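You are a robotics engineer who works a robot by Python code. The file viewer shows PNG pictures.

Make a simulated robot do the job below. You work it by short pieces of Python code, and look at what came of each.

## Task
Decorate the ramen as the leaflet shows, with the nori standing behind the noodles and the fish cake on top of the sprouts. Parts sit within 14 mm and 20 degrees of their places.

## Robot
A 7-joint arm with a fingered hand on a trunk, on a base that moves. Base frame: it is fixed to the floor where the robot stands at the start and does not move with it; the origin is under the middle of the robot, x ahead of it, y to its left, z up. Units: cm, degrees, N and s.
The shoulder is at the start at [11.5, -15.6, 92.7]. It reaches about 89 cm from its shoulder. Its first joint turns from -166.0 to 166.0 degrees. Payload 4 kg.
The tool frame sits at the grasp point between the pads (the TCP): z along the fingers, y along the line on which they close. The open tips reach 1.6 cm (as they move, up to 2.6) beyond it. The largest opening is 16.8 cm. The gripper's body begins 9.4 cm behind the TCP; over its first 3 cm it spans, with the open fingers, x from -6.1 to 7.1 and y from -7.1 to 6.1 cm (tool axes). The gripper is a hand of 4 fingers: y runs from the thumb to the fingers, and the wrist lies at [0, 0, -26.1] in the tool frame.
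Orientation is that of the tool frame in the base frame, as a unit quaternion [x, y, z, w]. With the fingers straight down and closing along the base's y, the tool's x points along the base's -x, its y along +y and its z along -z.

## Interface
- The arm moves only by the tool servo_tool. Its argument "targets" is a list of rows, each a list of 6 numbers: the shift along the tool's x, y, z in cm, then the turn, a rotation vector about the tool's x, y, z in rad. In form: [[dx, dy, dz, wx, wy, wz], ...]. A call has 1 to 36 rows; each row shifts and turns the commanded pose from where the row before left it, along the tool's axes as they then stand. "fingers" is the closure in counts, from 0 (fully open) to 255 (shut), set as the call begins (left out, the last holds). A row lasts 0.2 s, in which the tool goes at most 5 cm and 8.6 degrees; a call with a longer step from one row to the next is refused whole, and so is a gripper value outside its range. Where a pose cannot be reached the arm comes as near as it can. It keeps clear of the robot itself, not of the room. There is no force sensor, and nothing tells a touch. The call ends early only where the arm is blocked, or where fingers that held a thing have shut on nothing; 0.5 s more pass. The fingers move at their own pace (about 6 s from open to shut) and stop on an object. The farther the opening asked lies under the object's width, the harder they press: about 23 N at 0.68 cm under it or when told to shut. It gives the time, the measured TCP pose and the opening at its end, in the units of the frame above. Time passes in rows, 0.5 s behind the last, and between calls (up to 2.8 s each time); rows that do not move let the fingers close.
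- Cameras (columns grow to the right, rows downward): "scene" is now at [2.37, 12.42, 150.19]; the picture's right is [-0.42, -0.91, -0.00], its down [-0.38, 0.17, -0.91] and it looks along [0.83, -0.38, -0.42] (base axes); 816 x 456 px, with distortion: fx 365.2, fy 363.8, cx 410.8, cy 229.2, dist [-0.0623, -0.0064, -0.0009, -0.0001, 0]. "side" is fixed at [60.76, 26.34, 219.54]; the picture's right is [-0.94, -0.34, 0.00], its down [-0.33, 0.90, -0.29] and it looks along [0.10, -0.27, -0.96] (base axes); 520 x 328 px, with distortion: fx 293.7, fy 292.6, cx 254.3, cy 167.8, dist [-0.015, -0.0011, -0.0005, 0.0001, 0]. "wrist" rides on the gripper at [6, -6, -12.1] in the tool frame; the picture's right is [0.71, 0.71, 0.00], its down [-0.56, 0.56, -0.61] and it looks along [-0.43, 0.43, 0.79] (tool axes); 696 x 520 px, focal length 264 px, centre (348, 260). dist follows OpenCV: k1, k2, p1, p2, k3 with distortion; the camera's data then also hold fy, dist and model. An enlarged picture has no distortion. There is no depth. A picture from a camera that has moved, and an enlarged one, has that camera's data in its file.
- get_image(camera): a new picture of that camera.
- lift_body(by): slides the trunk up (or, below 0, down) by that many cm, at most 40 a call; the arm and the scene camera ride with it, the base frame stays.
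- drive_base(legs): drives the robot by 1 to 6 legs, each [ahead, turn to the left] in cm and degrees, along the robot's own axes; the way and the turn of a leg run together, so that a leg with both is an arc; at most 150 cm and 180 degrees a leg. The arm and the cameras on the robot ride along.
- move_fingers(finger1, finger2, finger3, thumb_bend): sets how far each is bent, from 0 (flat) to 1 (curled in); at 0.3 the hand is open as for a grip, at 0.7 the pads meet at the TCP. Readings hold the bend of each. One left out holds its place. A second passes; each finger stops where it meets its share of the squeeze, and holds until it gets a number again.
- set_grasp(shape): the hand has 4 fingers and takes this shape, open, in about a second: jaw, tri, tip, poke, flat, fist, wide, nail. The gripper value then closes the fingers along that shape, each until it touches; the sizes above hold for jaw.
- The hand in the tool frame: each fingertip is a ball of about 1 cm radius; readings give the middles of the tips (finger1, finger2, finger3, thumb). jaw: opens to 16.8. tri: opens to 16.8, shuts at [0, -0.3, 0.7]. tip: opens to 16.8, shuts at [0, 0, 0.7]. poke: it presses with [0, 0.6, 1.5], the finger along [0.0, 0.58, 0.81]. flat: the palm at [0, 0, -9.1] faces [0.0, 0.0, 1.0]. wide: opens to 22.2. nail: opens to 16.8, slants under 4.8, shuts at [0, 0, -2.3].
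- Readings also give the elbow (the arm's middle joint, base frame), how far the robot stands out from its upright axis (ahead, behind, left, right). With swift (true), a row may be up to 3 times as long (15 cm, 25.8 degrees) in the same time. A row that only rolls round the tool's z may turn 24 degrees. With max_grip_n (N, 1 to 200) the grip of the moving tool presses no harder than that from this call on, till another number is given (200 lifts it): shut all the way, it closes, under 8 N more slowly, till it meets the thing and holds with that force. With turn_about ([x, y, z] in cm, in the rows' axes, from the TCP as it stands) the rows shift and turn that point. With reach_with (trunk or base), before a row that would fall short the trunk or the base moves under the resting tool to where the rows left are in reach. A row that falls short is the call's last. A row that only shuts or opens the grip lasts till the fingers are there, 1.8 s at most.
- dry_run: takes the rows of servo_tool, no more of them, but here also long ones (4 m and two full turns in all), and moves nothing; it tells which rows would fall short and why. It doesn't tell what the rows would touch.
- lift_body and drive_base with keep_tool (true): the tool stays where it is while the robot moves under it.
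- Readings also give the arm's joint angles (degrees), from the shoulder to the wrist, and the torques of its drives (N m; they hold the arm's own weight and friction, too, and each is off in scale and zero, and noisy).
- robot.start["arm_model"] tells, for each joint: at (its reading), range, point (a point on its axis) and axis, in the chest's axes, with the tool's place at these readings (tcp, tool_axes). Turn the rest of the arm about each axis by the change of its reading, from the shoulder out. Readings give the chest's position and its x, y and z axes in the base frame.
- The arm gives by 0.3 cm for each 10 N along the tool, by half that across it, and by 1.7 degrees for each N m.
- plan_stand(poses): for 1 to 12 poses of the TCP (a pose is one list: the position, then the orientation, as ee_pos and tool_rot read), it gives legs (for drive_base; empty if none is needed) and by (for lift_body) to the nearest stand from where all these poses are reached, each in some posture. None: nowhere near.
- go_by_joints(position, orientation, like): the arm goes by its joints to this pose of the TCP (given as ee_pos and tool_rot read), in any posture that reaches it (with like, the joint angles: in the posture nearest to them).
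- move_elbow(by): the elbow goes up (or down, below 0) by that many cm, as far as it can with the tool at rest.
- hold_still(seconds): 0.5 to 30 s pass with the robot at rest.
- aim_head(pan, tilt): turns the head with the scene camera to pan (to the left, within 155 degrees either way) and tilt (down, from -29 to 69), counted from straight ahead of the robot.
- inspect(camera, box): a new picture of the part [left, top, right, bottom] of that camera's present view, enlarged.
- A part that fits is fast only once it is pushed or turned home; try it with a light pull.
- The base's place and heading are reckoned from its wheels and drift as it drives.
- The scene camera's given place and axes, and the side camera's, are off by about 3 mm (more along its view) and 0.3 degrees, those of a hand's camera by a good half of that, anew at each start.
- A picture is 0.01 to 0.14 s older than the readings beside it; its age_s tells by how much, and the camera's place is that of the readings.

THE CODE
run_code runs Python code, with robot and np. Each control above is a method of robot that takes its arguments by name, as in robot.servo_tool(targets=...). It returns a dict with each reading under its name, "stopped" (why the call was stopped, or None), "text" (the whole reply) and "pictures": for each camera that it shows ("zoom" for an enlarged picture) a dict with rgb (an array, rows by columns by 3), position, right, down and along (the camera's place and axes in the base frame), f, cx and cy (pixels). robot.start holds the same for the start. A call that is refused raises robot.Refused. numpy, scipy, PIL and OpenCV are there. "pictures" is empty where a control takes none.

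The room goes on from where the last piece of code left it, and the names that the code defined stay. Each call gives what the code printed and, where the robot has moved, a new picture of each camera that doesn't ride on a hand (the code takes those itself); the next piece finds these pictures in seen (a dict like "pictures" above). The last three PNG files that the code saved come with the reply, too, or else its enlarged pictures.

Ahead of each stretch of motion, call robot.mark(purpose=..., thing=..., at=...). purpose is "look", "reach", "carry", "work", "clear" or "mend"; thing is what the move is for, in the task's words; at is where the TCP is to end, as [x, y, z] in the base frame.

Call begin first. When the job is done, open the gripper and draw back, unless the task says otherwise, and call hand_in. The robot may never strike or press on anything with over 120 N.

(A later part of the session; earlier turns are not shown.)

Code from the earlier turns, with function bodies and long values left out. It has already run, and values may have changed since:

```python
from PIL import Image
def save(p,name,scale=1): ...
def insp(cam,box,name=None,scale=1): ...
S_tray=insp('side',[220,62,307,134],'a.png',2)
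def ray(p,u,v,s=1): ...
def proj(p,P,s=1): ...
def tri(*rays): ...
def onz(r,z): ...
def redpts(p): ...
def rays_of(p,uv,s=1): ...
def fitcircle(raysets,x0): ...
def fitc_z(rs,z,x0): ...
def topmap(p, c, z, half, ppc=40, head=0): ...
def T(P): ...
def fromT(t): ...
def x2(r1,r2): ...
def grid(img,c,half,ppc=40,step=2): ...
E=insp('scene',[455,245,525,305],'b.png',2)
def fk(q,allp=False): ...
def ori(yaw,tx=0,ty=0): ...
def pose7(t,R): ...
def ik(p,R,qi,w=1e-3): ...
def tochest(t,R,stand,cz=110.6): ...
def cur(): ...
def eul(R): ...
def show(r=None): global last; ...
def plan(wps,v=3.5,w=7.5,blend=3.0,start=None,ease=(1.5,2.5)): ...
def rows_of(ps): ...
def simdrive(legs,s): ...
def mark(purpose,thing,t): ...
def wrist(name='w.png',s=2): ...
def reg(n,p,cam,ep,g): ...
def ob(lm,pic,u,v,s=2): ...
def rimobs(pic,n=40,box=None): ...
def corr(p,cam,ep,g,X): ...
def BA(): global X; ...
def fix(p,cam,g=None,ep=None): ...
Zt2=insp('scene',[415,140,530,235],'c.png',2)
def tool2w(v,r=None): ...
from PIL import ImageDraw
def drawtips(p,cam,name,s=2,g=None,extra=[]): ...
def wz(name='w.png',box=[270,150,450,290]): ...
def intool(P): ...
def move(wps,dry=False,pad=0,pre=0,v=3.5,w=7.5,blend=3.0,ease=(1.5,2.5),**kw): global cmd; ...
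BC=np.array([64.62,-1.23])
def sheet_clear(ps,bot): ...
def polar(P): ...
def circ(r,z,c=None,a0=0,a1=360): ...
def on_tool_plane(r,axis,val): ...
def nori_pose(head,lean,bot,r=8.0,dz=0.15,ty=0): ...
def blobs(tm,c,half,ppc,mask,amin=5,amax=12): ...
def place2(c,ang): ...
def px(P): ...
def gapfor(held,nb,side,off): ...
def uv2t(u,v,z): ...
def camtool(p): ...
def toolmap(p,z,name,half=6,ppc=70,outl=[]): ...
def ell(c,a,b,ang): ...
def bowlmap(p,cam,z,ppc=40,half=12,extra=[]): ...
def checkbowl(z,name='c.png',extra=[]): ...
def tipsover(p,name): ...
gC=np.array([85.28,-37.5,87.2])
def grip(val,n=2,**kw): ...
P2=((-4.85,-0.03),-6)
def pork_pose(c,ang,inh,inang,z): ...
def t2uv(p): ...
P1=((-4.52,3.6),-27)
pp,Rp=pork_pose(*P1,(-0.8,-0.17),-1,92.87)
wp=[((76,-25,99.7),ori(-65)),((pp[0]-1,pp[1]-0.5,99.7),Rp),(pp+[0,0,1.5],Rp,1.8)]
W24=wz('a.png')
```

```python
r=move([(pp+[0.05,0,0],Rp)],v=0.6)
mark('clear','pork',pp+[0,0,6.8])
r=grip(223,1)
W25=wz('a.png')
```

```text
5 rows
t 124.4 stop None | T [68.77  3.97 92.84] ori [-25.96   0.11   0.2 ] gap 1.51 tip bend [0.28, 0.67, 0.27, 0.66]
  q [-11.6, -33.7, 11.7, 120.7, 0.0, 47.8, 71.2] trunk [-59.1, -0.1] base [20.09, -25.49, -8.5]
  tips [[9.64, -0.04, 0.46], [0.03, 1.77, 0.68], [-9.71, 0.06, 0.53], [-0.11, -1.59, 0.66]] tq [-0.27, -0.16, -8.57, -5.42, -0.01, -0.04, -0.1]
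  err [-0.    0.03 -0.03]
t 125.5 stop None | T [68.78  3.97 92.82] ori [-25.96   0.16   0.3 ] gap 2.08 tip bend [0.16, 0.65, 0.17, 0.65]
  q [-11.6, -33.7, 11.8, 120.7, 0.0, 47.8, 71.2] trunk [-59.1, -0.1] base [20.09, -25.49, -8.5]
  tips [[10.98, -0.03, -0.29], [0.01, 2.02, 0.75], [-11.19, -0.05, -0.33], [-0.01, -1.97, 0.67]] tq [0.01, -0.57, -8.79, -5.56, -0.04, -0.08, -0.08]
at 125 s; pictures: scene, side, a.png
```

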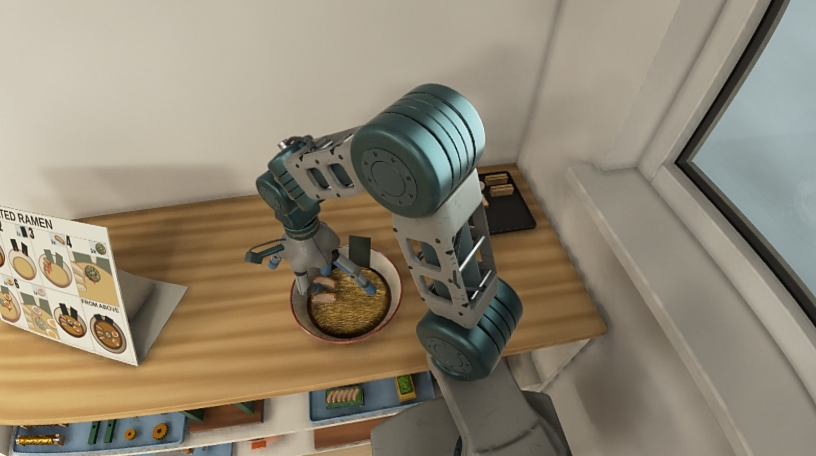

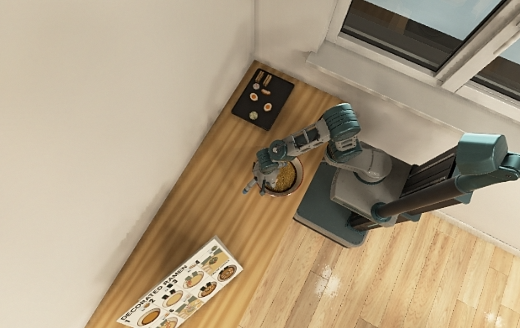

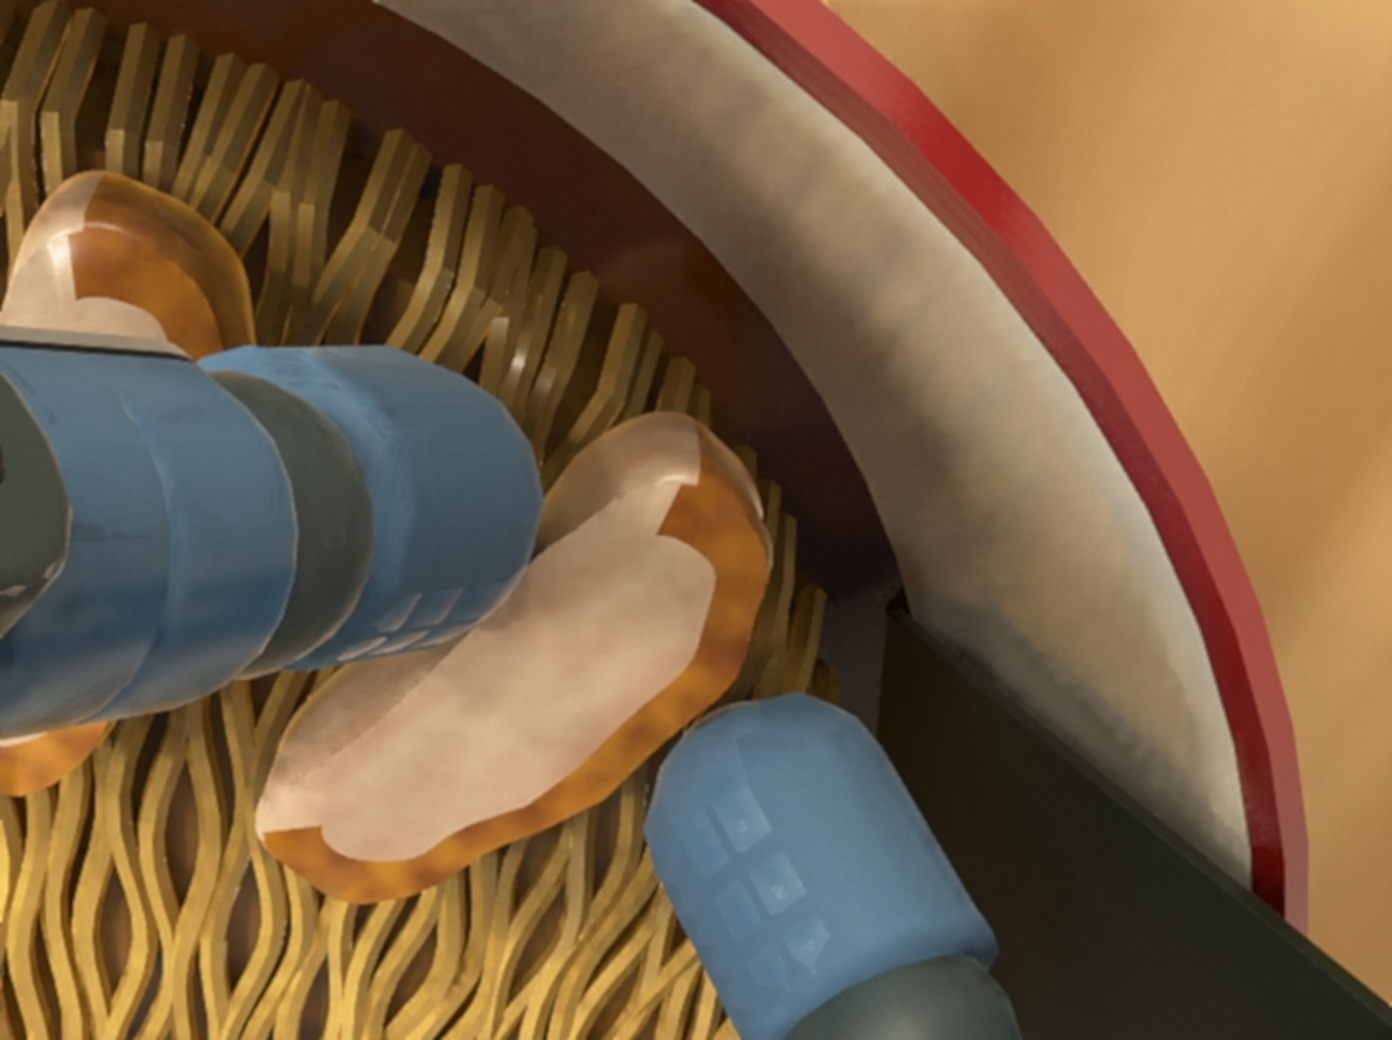

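```python
r=move([(pp+[0.05,0,1.6],Rp,1.0),(pp+[-0.6,-0.3,6.8],Rp,2.2)],blend=0.6,ease=(1.5,1.0))
gB=np.array([89.75,-38.33,87.18]);RB=ori(91)
mark('reach','pork',gB)
wp=[((76,-16,100),ori(32)),(gB+[-1,0.5,9],RB),(gB+[0,0,2.8],RB,2.0)]
ps=move(wp,blend=[6,4],dry=True)
r=move(wp,blend=[6,4],fingers=213)
W20=wz('a.png');toolmap(W20,cur()[0][2]-86.5,'a.png',outl=[place2((0.9,-0.12),0)])
_=checkbowl(92.1)
```

```text
5 rows
t 127.0 stop None | T [68.17  3.77 99.71] ori [-26.06   0.    -0.  ] gap 2.15 tip bend [0.05, 0.65, 0.04, 0.65]
  q [-10.3, -36.0, 3.5, 115.6, 0.1, 60.9, 72.2] trunk [-59.1, -0.1] base [20.09, -25.49, -8.5]
  tips [[12.39, -0.05, -1.35], [0.01, 2.02, 0.75], [-12.41, 0.01, -1.27], [-0.01, -1.97, 0.67]] tq [-0.69, 0.06, -7.64, -6.58, -0.01, -0.01, -0.08]
  err [0.05 0.13 0.04]
21 rows
every row is in reach
fingertips at the last pose, as now bent (base frame): [[70.7, -49.5, 91.3], [83.3, -49.2, 89.3], [95.3, -52.8, 91.3], [82.8, -53.2, 89.4]]
21 rows
t 131.5 stop None | T [ 89.7  -38.37  90.05] ori [90.82  0.13 -0.22] gap 2.89 tip bend [0.05, 0.63, 0.04, 0.63]
  q [34.0, -25.9, 42.3, 78.5, 0.2, 59.4, -99.2] trunk [-59.1, -0.1] base [20.09, -25.49, -8.5]
  tips [[12.39, -0.05, -1.35], [0.04, 2.32, 0.73], [-12.41, 0.01, -1.27], [0.02, -2.36, 0.61]] tq [-0.64, -0.5, -14.18, -6.32, 0.09, -0.1, -0.02]
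  err [-0.05 -0.04  0.07]
at 132 s; pictures: scene, side, a.png, c.png
```

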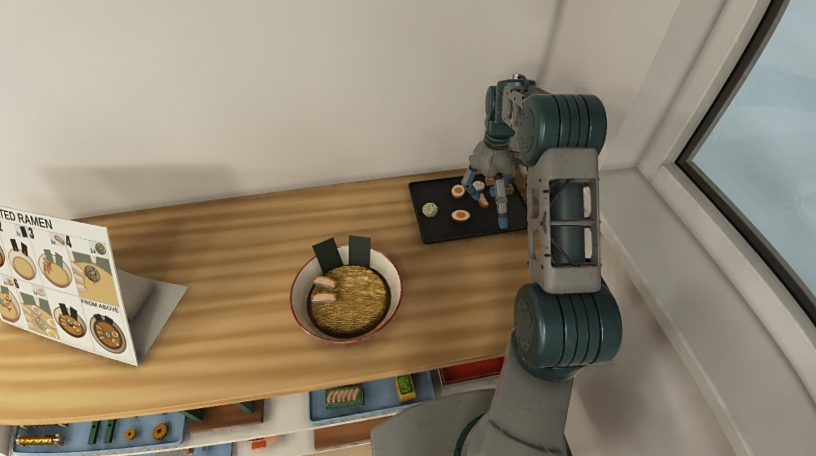

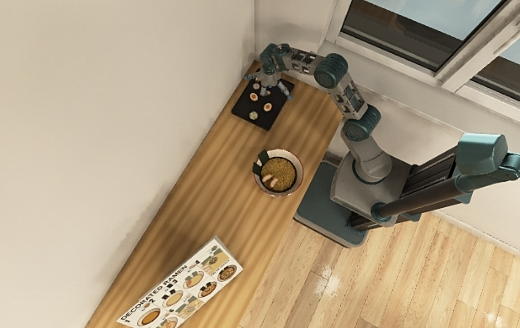

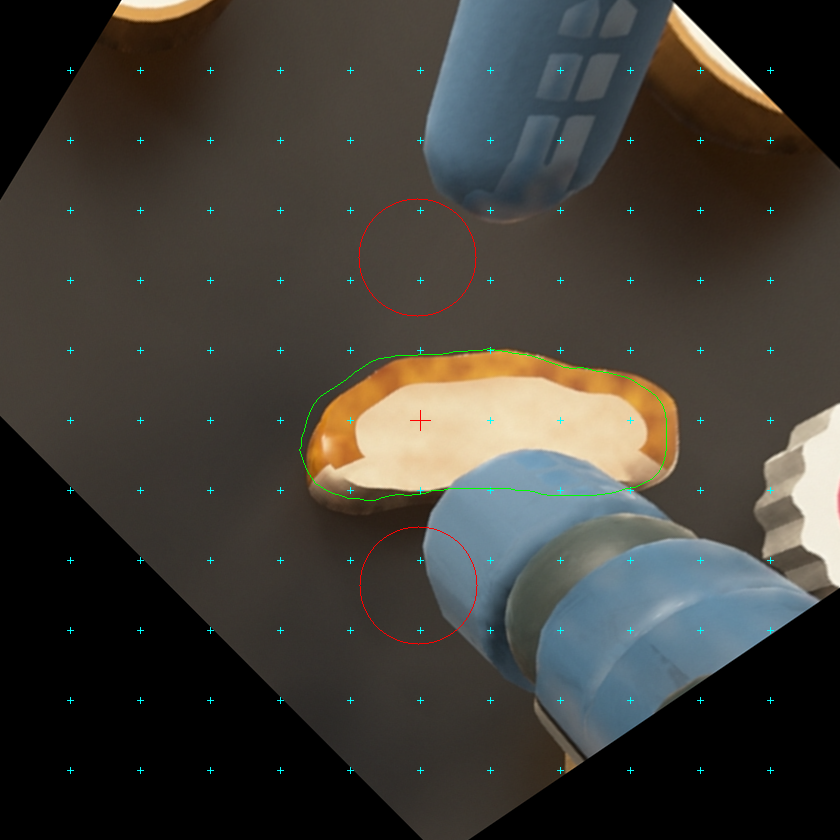

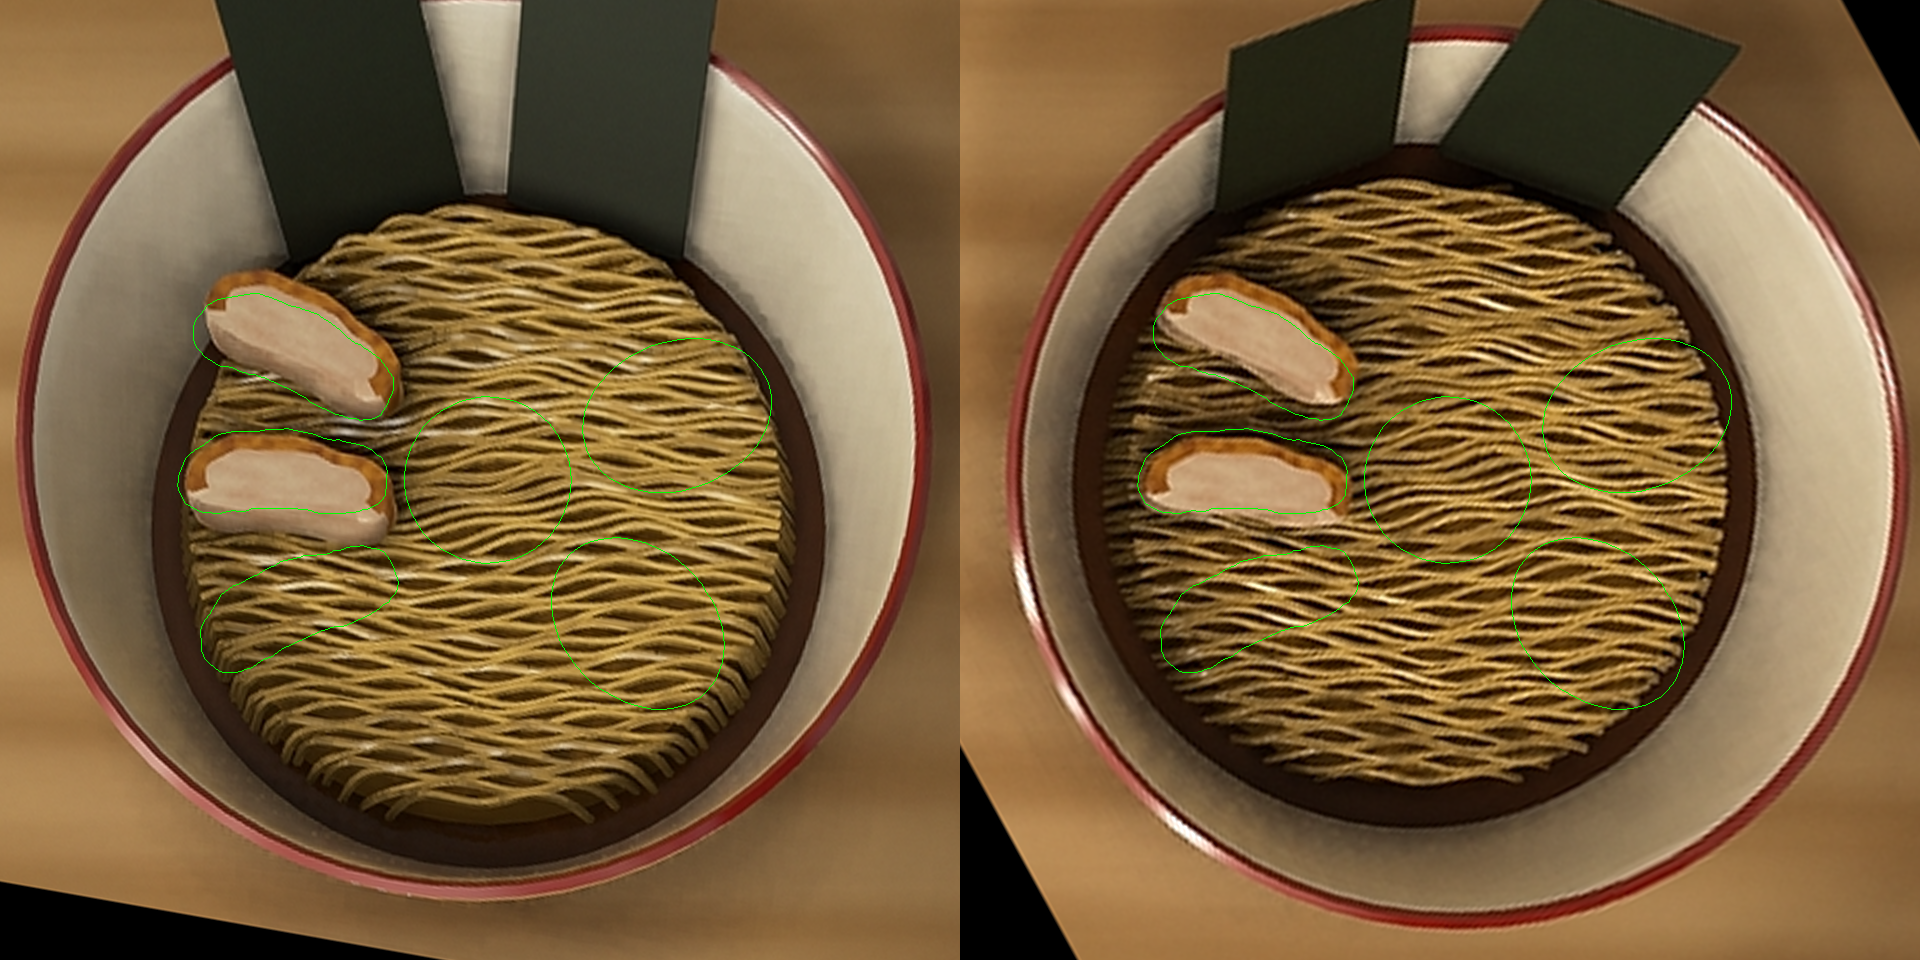

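```python
gB=np.array([89.88,-38.33,87.22])
r=move([(gB,RB)],v=0.9)
r=grip(243,1)
mark('carry','pork',uv2t(-5.2,-4,92.9))
r=move([(gB+[0,0,1.8],RB)],v=0.6)
W23=wz('b.png');toolmap(W23,0.85,'c.png',outl=[place2((0.9,-0.12),0)])
```

```text
5 rows
t 132.9 stop None | T [ 89.73 -38.27  87.16] ori [90.82  0.13 -0.22] gap 2.89 tip bend [0.05, 0.63, 0.04, 0.63]
  q [33.9, -25.7, 45.4, 78.9, 0.2, 55.8, -99.2] trunk [-59.1, -0.1] base [20.09, -25.49, -8.5]
  tips [[12.39, -0.05, -1.35], [0.04, 2.32, 0.73], [-12.41, 0.01, -1.27], [0.02, -2.36, 0.61]] tq [-0.05, -0.46, -14.76, -5.74, 0.06, -0.14, -0.07]
  err [-0.15  0.06 -0.06]
t 134.2 stop None | T [ 89.72 -38.26  87.15] ori [90.82  0.13 -0.22] gap 1.68 tip bend [0.11, 0.67, 0.12, 0.66]
  q [33.9, -25.7, 45.4, 78.9, 0.2, 55.8, -99.2] trunk [-59.1, -0.1] base [20.09, -25.49, -8.5]
  tips [[11.67, -0.03, -0.57], [-0.01, 1.56, 0.65], [-11.65, -0.07, -0.68], [0.0, -1.66, 0.65]] tq [-0.19, -0.29, -14.82, -5.91, 0.08, -0.08, -0.06]
5 rows
t 135.6 stop None | T [ 89.88 -38.42  88.98] ori [90.82  0.13 -0.22] gap 1.54 tip bend [0.27, 0.67, 0.27, 0.66]
  q [33.7, -25.5, 43.4, 78.5, 0.2, 58.2, -99.3] trunk [-59.1, -0.1] base [20.09, -25.49, -8.5]
  tips [[9.82, 0.08, 0.49], [-0.01, 1.56, 0.65], [-9.7, 0.04, 0.36], [0.0, -1.66, 0.65]] tq [-0.42, -0.39, -14.82, -6.35, 0.01, 0.02, -0.04]
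  err [-0.   -0.09 -0.04]
at 136 s; pictures: scene, side, b.png, c.png
```

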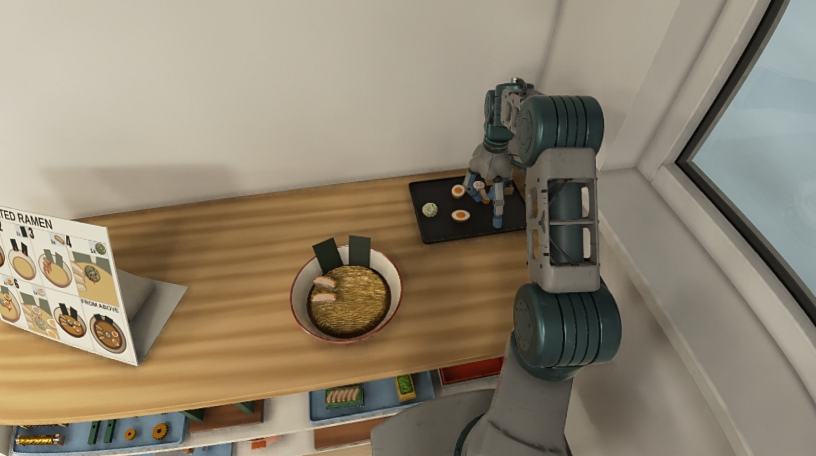

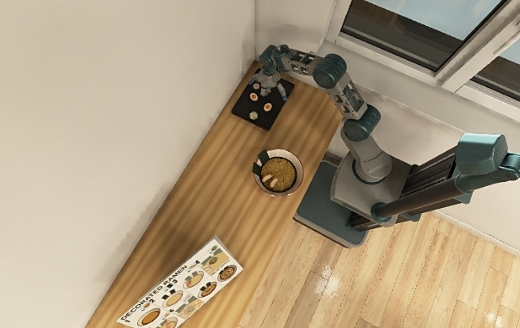

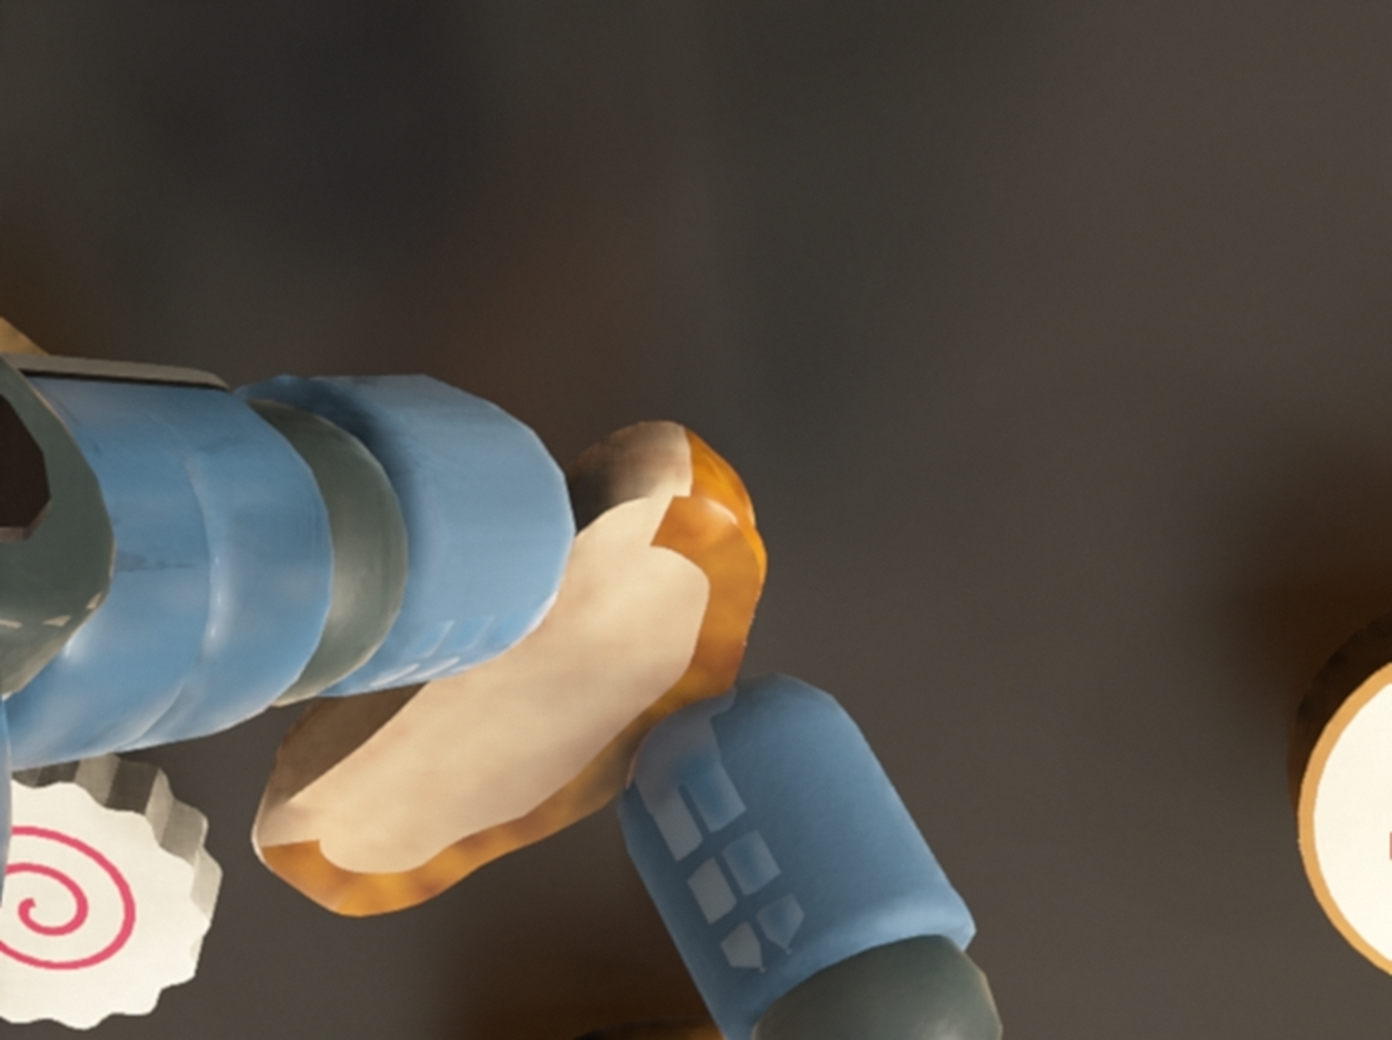

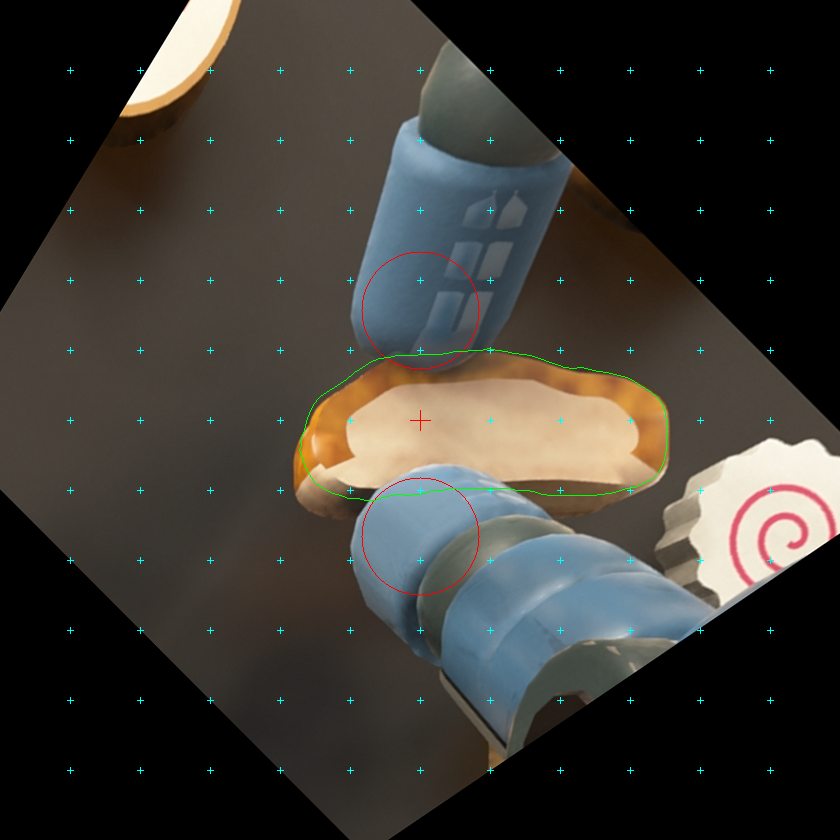

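```python
P3=((-4.55,-3.62),26)
pp,Rp=pork_pose(*P3,(-0.92,-0.13),0,92.78)
print(pp,'finger clearance',np.linalg.norm(place2(*P2)-t2uv(pp+Rp@[0,2.0,0]),axis=1).min()-1.06)
wp=[(gB+[-1,1,7.5],ori(88),2.2),((75,-24,99.7),ori(65)),((pp[0],pp[1]-0.5,99.5),Rp),(pp+[0,0,1.5],Rp,1.8)]
ps=move(wp,blend=[2.5,6,3.5],dry=True)
mark('carry','pork',pp)
r=move(wp,blend=[2.5,6,3.5],v=3.2)
W24=wz('a.png',[270,150,470,320]);toolmap(W24,0.75,'b.png',outl=[place2((0.9,-0.15),0)])
Image.fromarray(bowlmap(W24,'wrist',92.1,extra=[place2(*P2),ell(t2uv(pp+Rp@[0,2.0,0]),1.06,1.06,0)])).save('c.png')
```

```text
[60.71  4.2  92.78] finger clearance 0.17914625621783675
22 rows
every row is in reach
fingertips at the last pose, as now bent (base frame): [[57.8, 4.6, 93.8], [62.2, -4.3, 93.7], [63.6, -14.0, 93.9], [59.1, -5.3, 93.7]]
23 rows
t 140.4 stop None | T [60.82  4.38 94.23] ori [26.16  0.46 -0.23] gap 1.54 tip bend [0.27, 0.67, 0.27, 0.66]
  q [-8.3, -50.3, 2.4, 129.7, -0.4, 48.0, 32.6] trunk [-59.1, -0.1] base [20.09, -25.49, -8.5]
  tips [[9.76, 0.03, 0.5], [-0.01, 1.56, 0.65], [-9.7, 0.04, 0.36], [0.0, -1.66, 0.65]] tq [0.03, -0.44, -7.44, -5.38, -0.11, -0.11, -0.11]
  err [ 0.11  0.17 -0.05]
at 140 s; pictures: scene, side, a.png, b.png, c.png
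```

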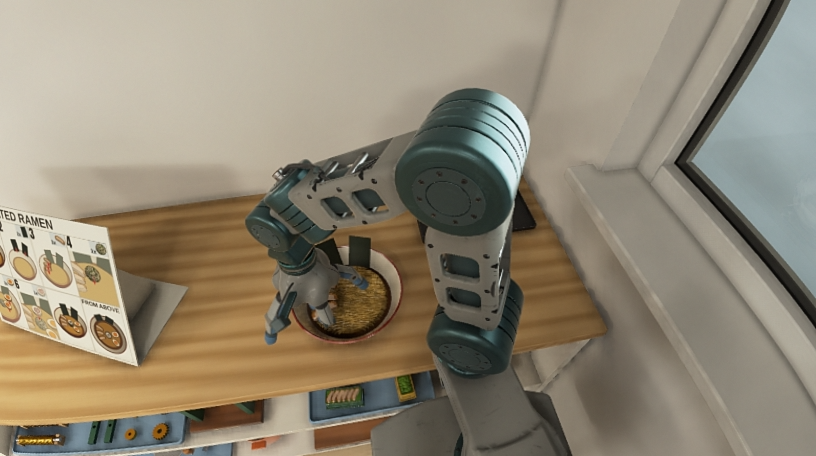

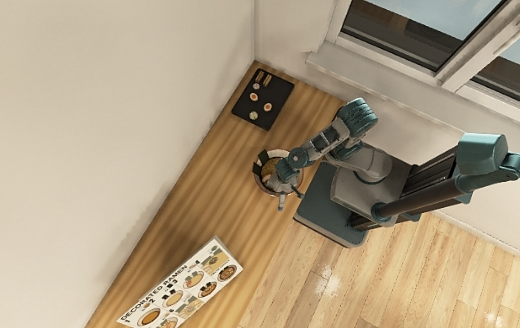

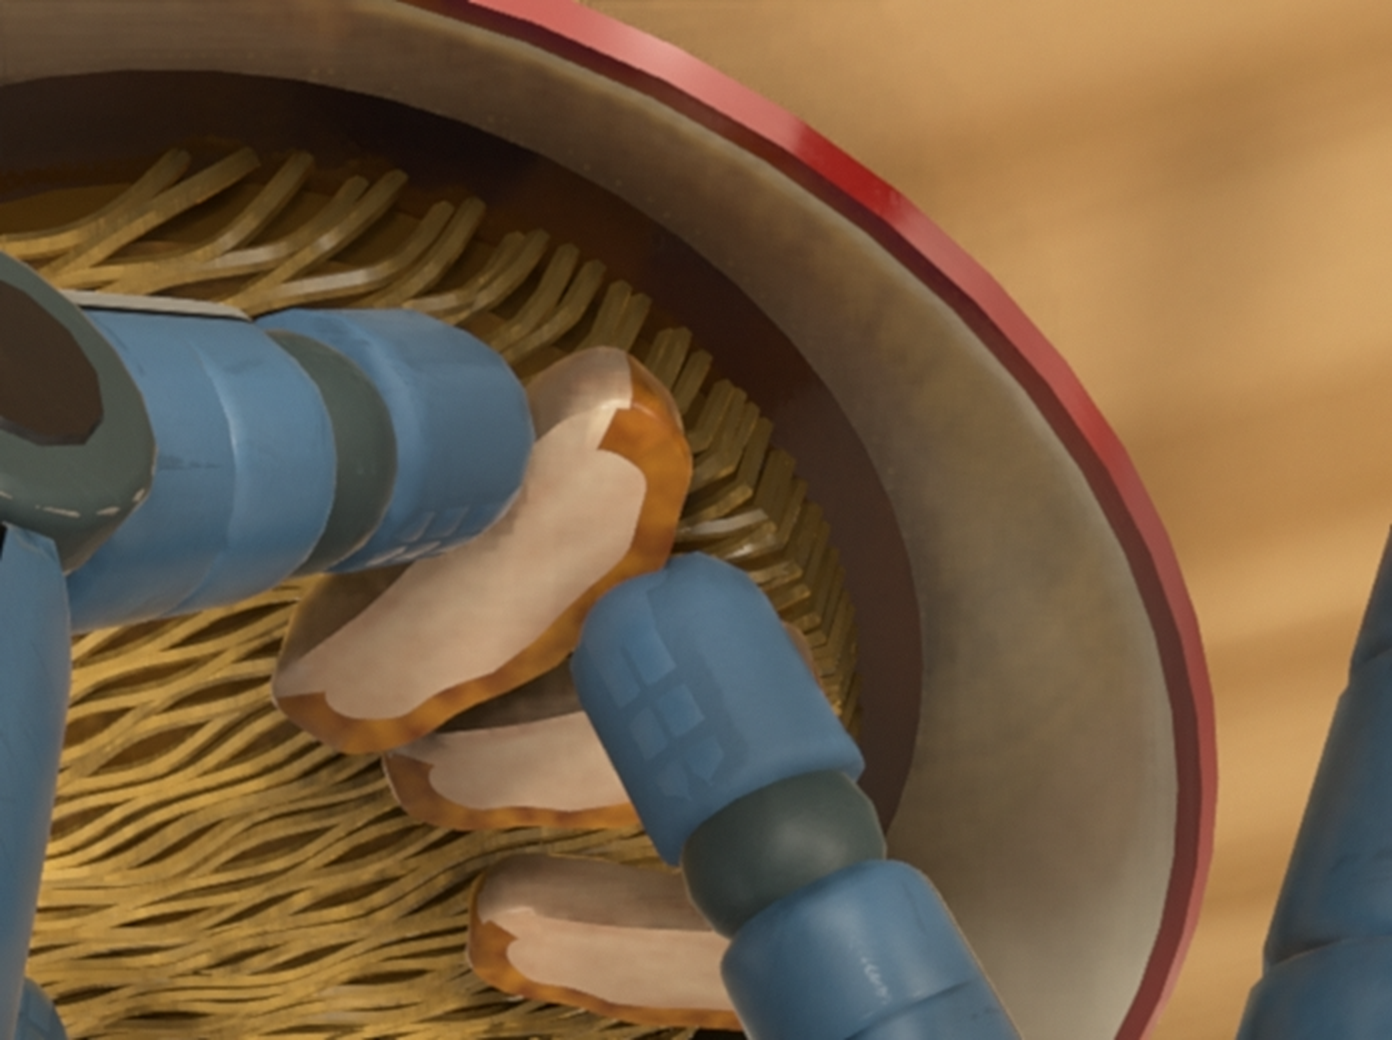

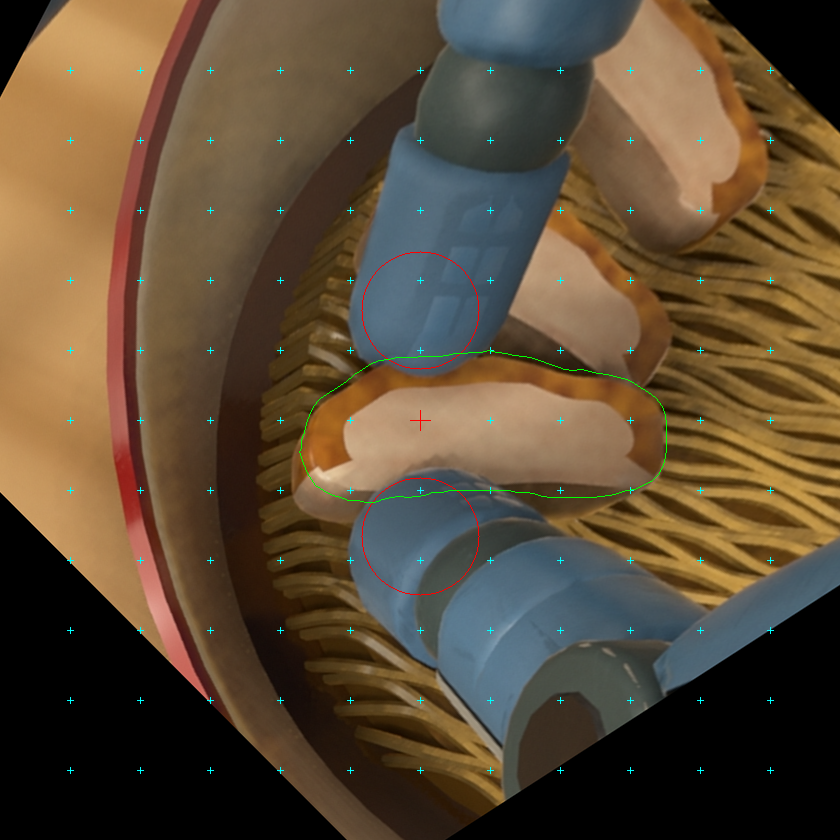

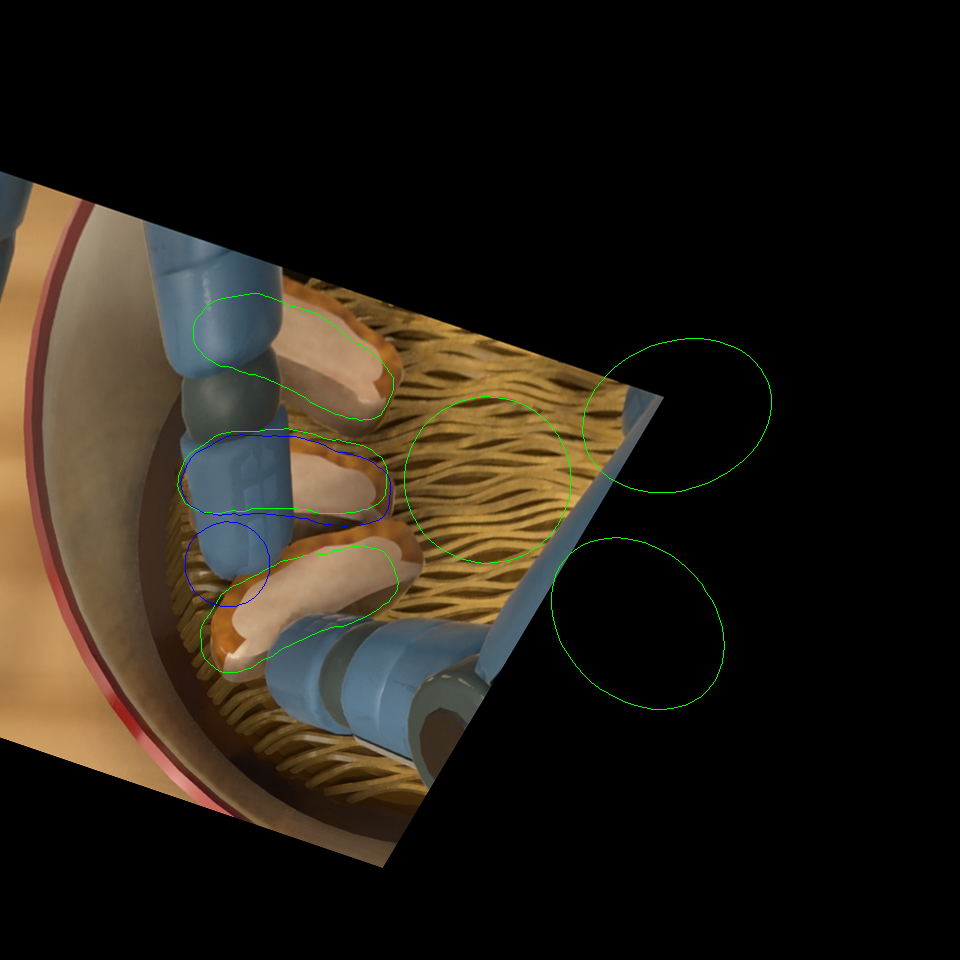

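```python
r=move([(pp+[-0.03,0,0.02],Rp)],v=0.6)
mark('clear','pork',pp+[0,0,6.8])
r=grip(223,1)
r=move([(pp+[-0.03,0,1.6],Rp,1.0),(pp+[0,-0.5,6.8],Rp,2.2)],blend=0.6,ease=(1.5,1.0))
W25=wrist('a.png')
# sprouts' shape from the earlier pictures
fE=fix(E,'scene','s0',0);fZt2=fix(Zt2,'scene','s1');fSt=fix(S_tray,'side')
sc0=np.array([89.72,-23.45])
def crop_over(p,q,box,lines,s=8):
    im=Image.fromarray(p['rgb']).resize((p['rgb'].shape[1]*s,p['rgb'].shape[0]*s),Image.LANCZOS);d=ImageDraw.Draw(im)
    for L in lines: d.line([tuple(x) for x in proj(q,np.array([fromT(t) for t in L]),s)],fill=(255,0,0))
    return im.crop([int(b*s/2) for b in box]).resize((620,620))
lines=[circ(2.05,85.5,sc0),circ(2.0,86.5,sc0),circ(1.2,87.6,sc0)]
ims=[crop_over(E,fE,(10,550,270,810),lines),crop_over(Zt2,fZt2,(310,565,510,765),lines),crop_over(S_tray,fSt,(378,434,482,538),lines)]
Image.fromarray(np.hstack([np.array(i) for i in ims])).save('b.png')
P,e=tri(ray(fE,127,654,2),ray(fZt2,404,651,2),ray(fSt,437,482,2));print(T(P),e)
```

```text
4 rows
t 141.5 stop None | T [60.71  4.21 92.84] ori [26.   -0.09 -0.07] gap 1.55 tip bend [0.27, 0.67, 0.27, 0.66]
  q [-8.6, -50.4, 4.1, 131.2, 0.0, 44.8, 33.0] trunk [-59.1, -0.1] base [20.09, -25.49, -8.5]
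  tips [[9.76, 0.03, 0.5], [-0.01, 1.56, 0.65], [-9.7, 0.04, 0.36], [0.0, -1.66, 0.65]] tq [0.31, 0.09, -6.64, -5.41, 0.02, -0.04, -0.12]
  err [0.03 0.01 0.04]
t 142.6 stop None | T [60.74  4.18 92.82] ori [26.  0. -0.] gap 2.09 tip bend [0.16, 0.65, 0.16, 0.65]
  q [-8.5, -50.4, 4.1, 131.2, 0.0, 44.8, 32.9] trunk [-59.1, -0.1] base [20.09, -25.49, -8.5]
  tips [[11.21, 0.0, -0.42], [0.08, 1.92, 0.6], [-11.06, 0.03, -0.32], [0.12, -1.99, 0.71]] tq [-0.16, -0.3, -6.95, -5.29, -0.03, -0.04, -0.08]
5 rows
t 144.0 stop None | T [60.69  3.62 99.56] ori [26.07 -0.09 -0.07] gap 2.19 tip bend [0.05, 0.65, 0.05, 0.65]
  q [-8.3, -50.1, -5.1, 125.7, -0.1, 59.3, 32.4] trunk [-59.1, -0.1] base [20.09, -25.49, -8.5]
  tips [[12.4, -0.01, -1.21], [-0.01, 1.99, 0.59], [-12.45, 0.03, -1.2], [0.12, -1.99, 0.71]] tq [-0.22, -0.1, -5.72, -6.15, -0.02, 0.02, -0.1]
  err [-0.02 -0.08 -0.02]
[ 89.34 -23.45  87.2 ] [0.2  0.09 0.19]
at 144 s; pictures: scene, side, a.png, b.png
```

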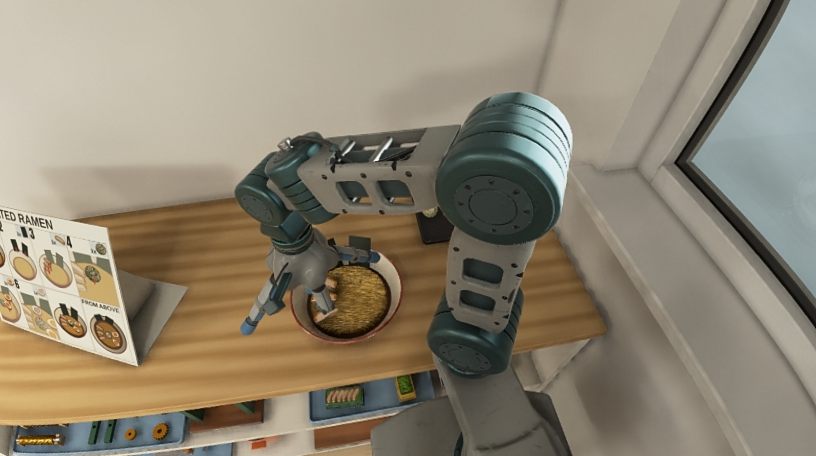

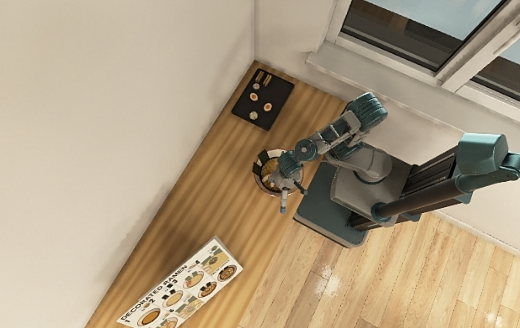

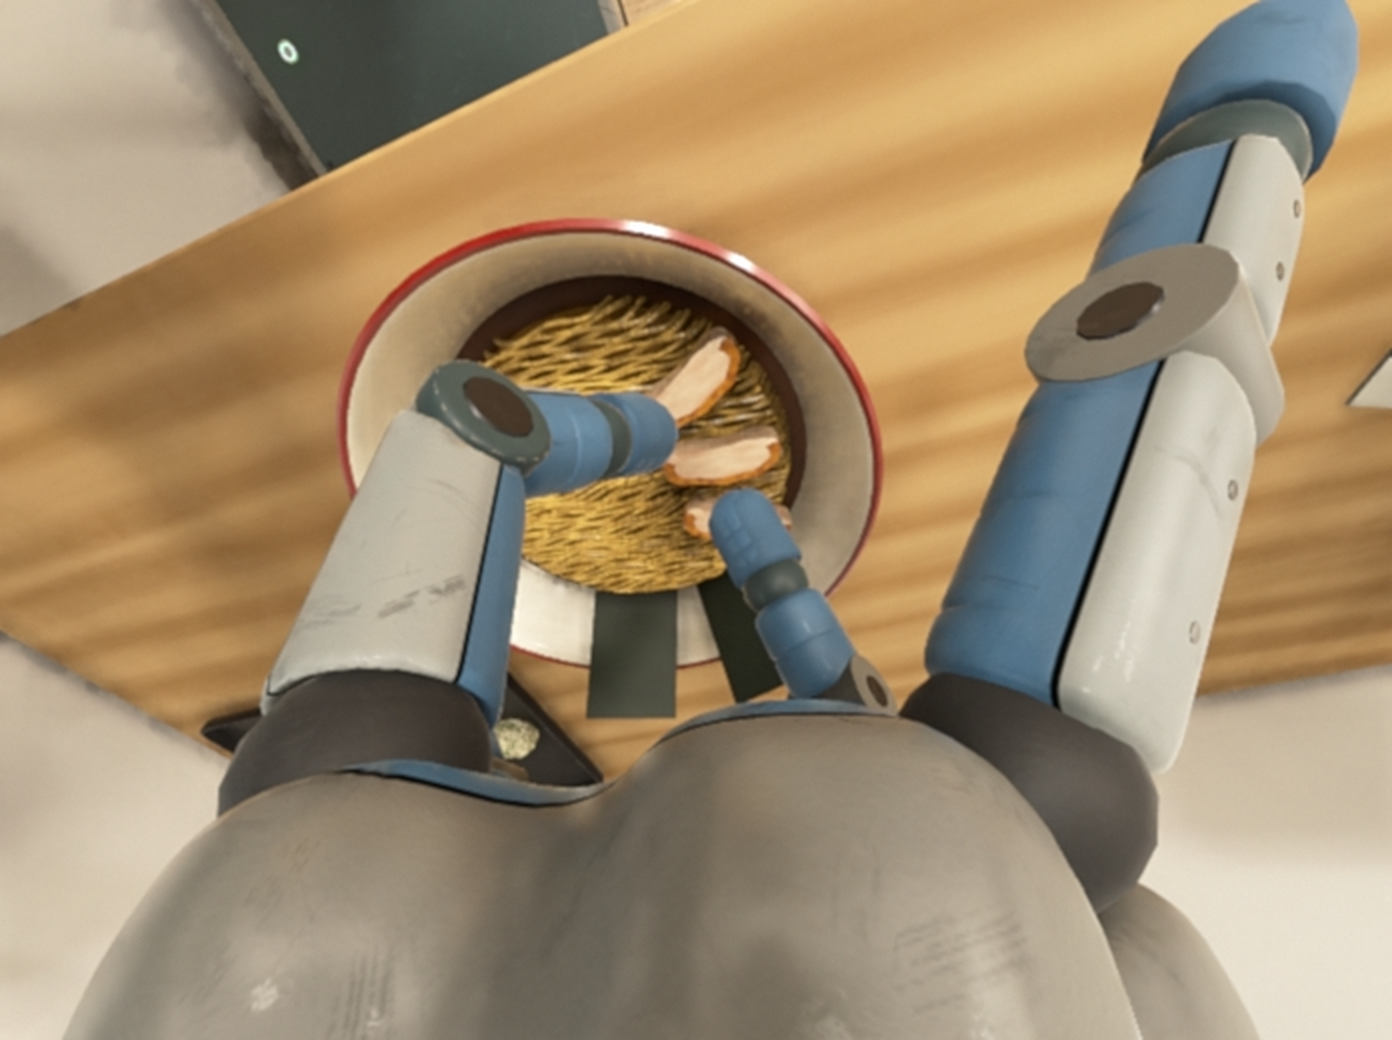

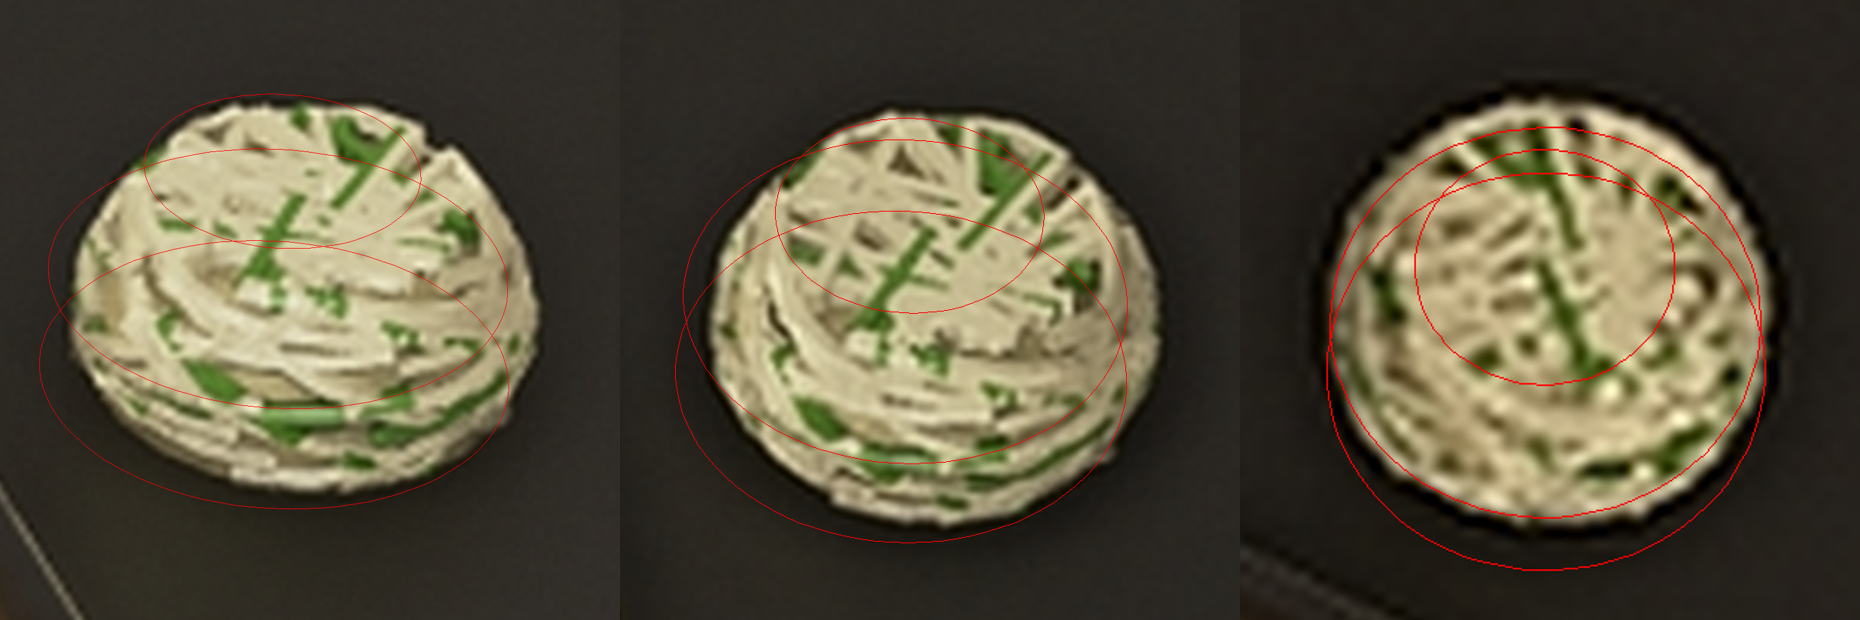

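```python
gS=np.array([89.75,-23.7,87.25]);RS=ori(0)
mark('reach','sprouts',gS)
wp=[((76,-13,100),ori(10)),(gS+[-0.5,0.3,9],RS),(gS+[0,0,3.0],RS,2.0)]
r=move(wp,blend=[6,4],fingers=184)
W20=wz('a.png');toolmap(W20,cur()[0][2]-86.2,'a.png',outl=[ell((0,0),2.05,2.05,0)])
_=checkbowl(92.1)
```

```text
16 rows
t 147.6 stop None | T [ 89.75 -23.79  90.32] ori [ 0.06 -0.07 -0.09] gap 4.76 tip bend [0.05, 0.59, 0.05, 0.59]
  q [16.8, -21.1, 36.6, 87.8, -0.1, 55.4, 4.3] trunk [-59.1, -0.1] base [20.09, -25.49, -8.5]
  tips [[12.4, -0.01, -1.21], [0.01, 3.24, 0.62], [-12.45, 0.03, -1.2], [-0.01, -3.38, 0.72]] tq [-0.64, -0.46, -13.08, -6.22, 0.0, -0.15, -0.02]
  err [ 0.   -0.09  0.07]
at 148 s; pictures: scene, side, a.png, c.png
```

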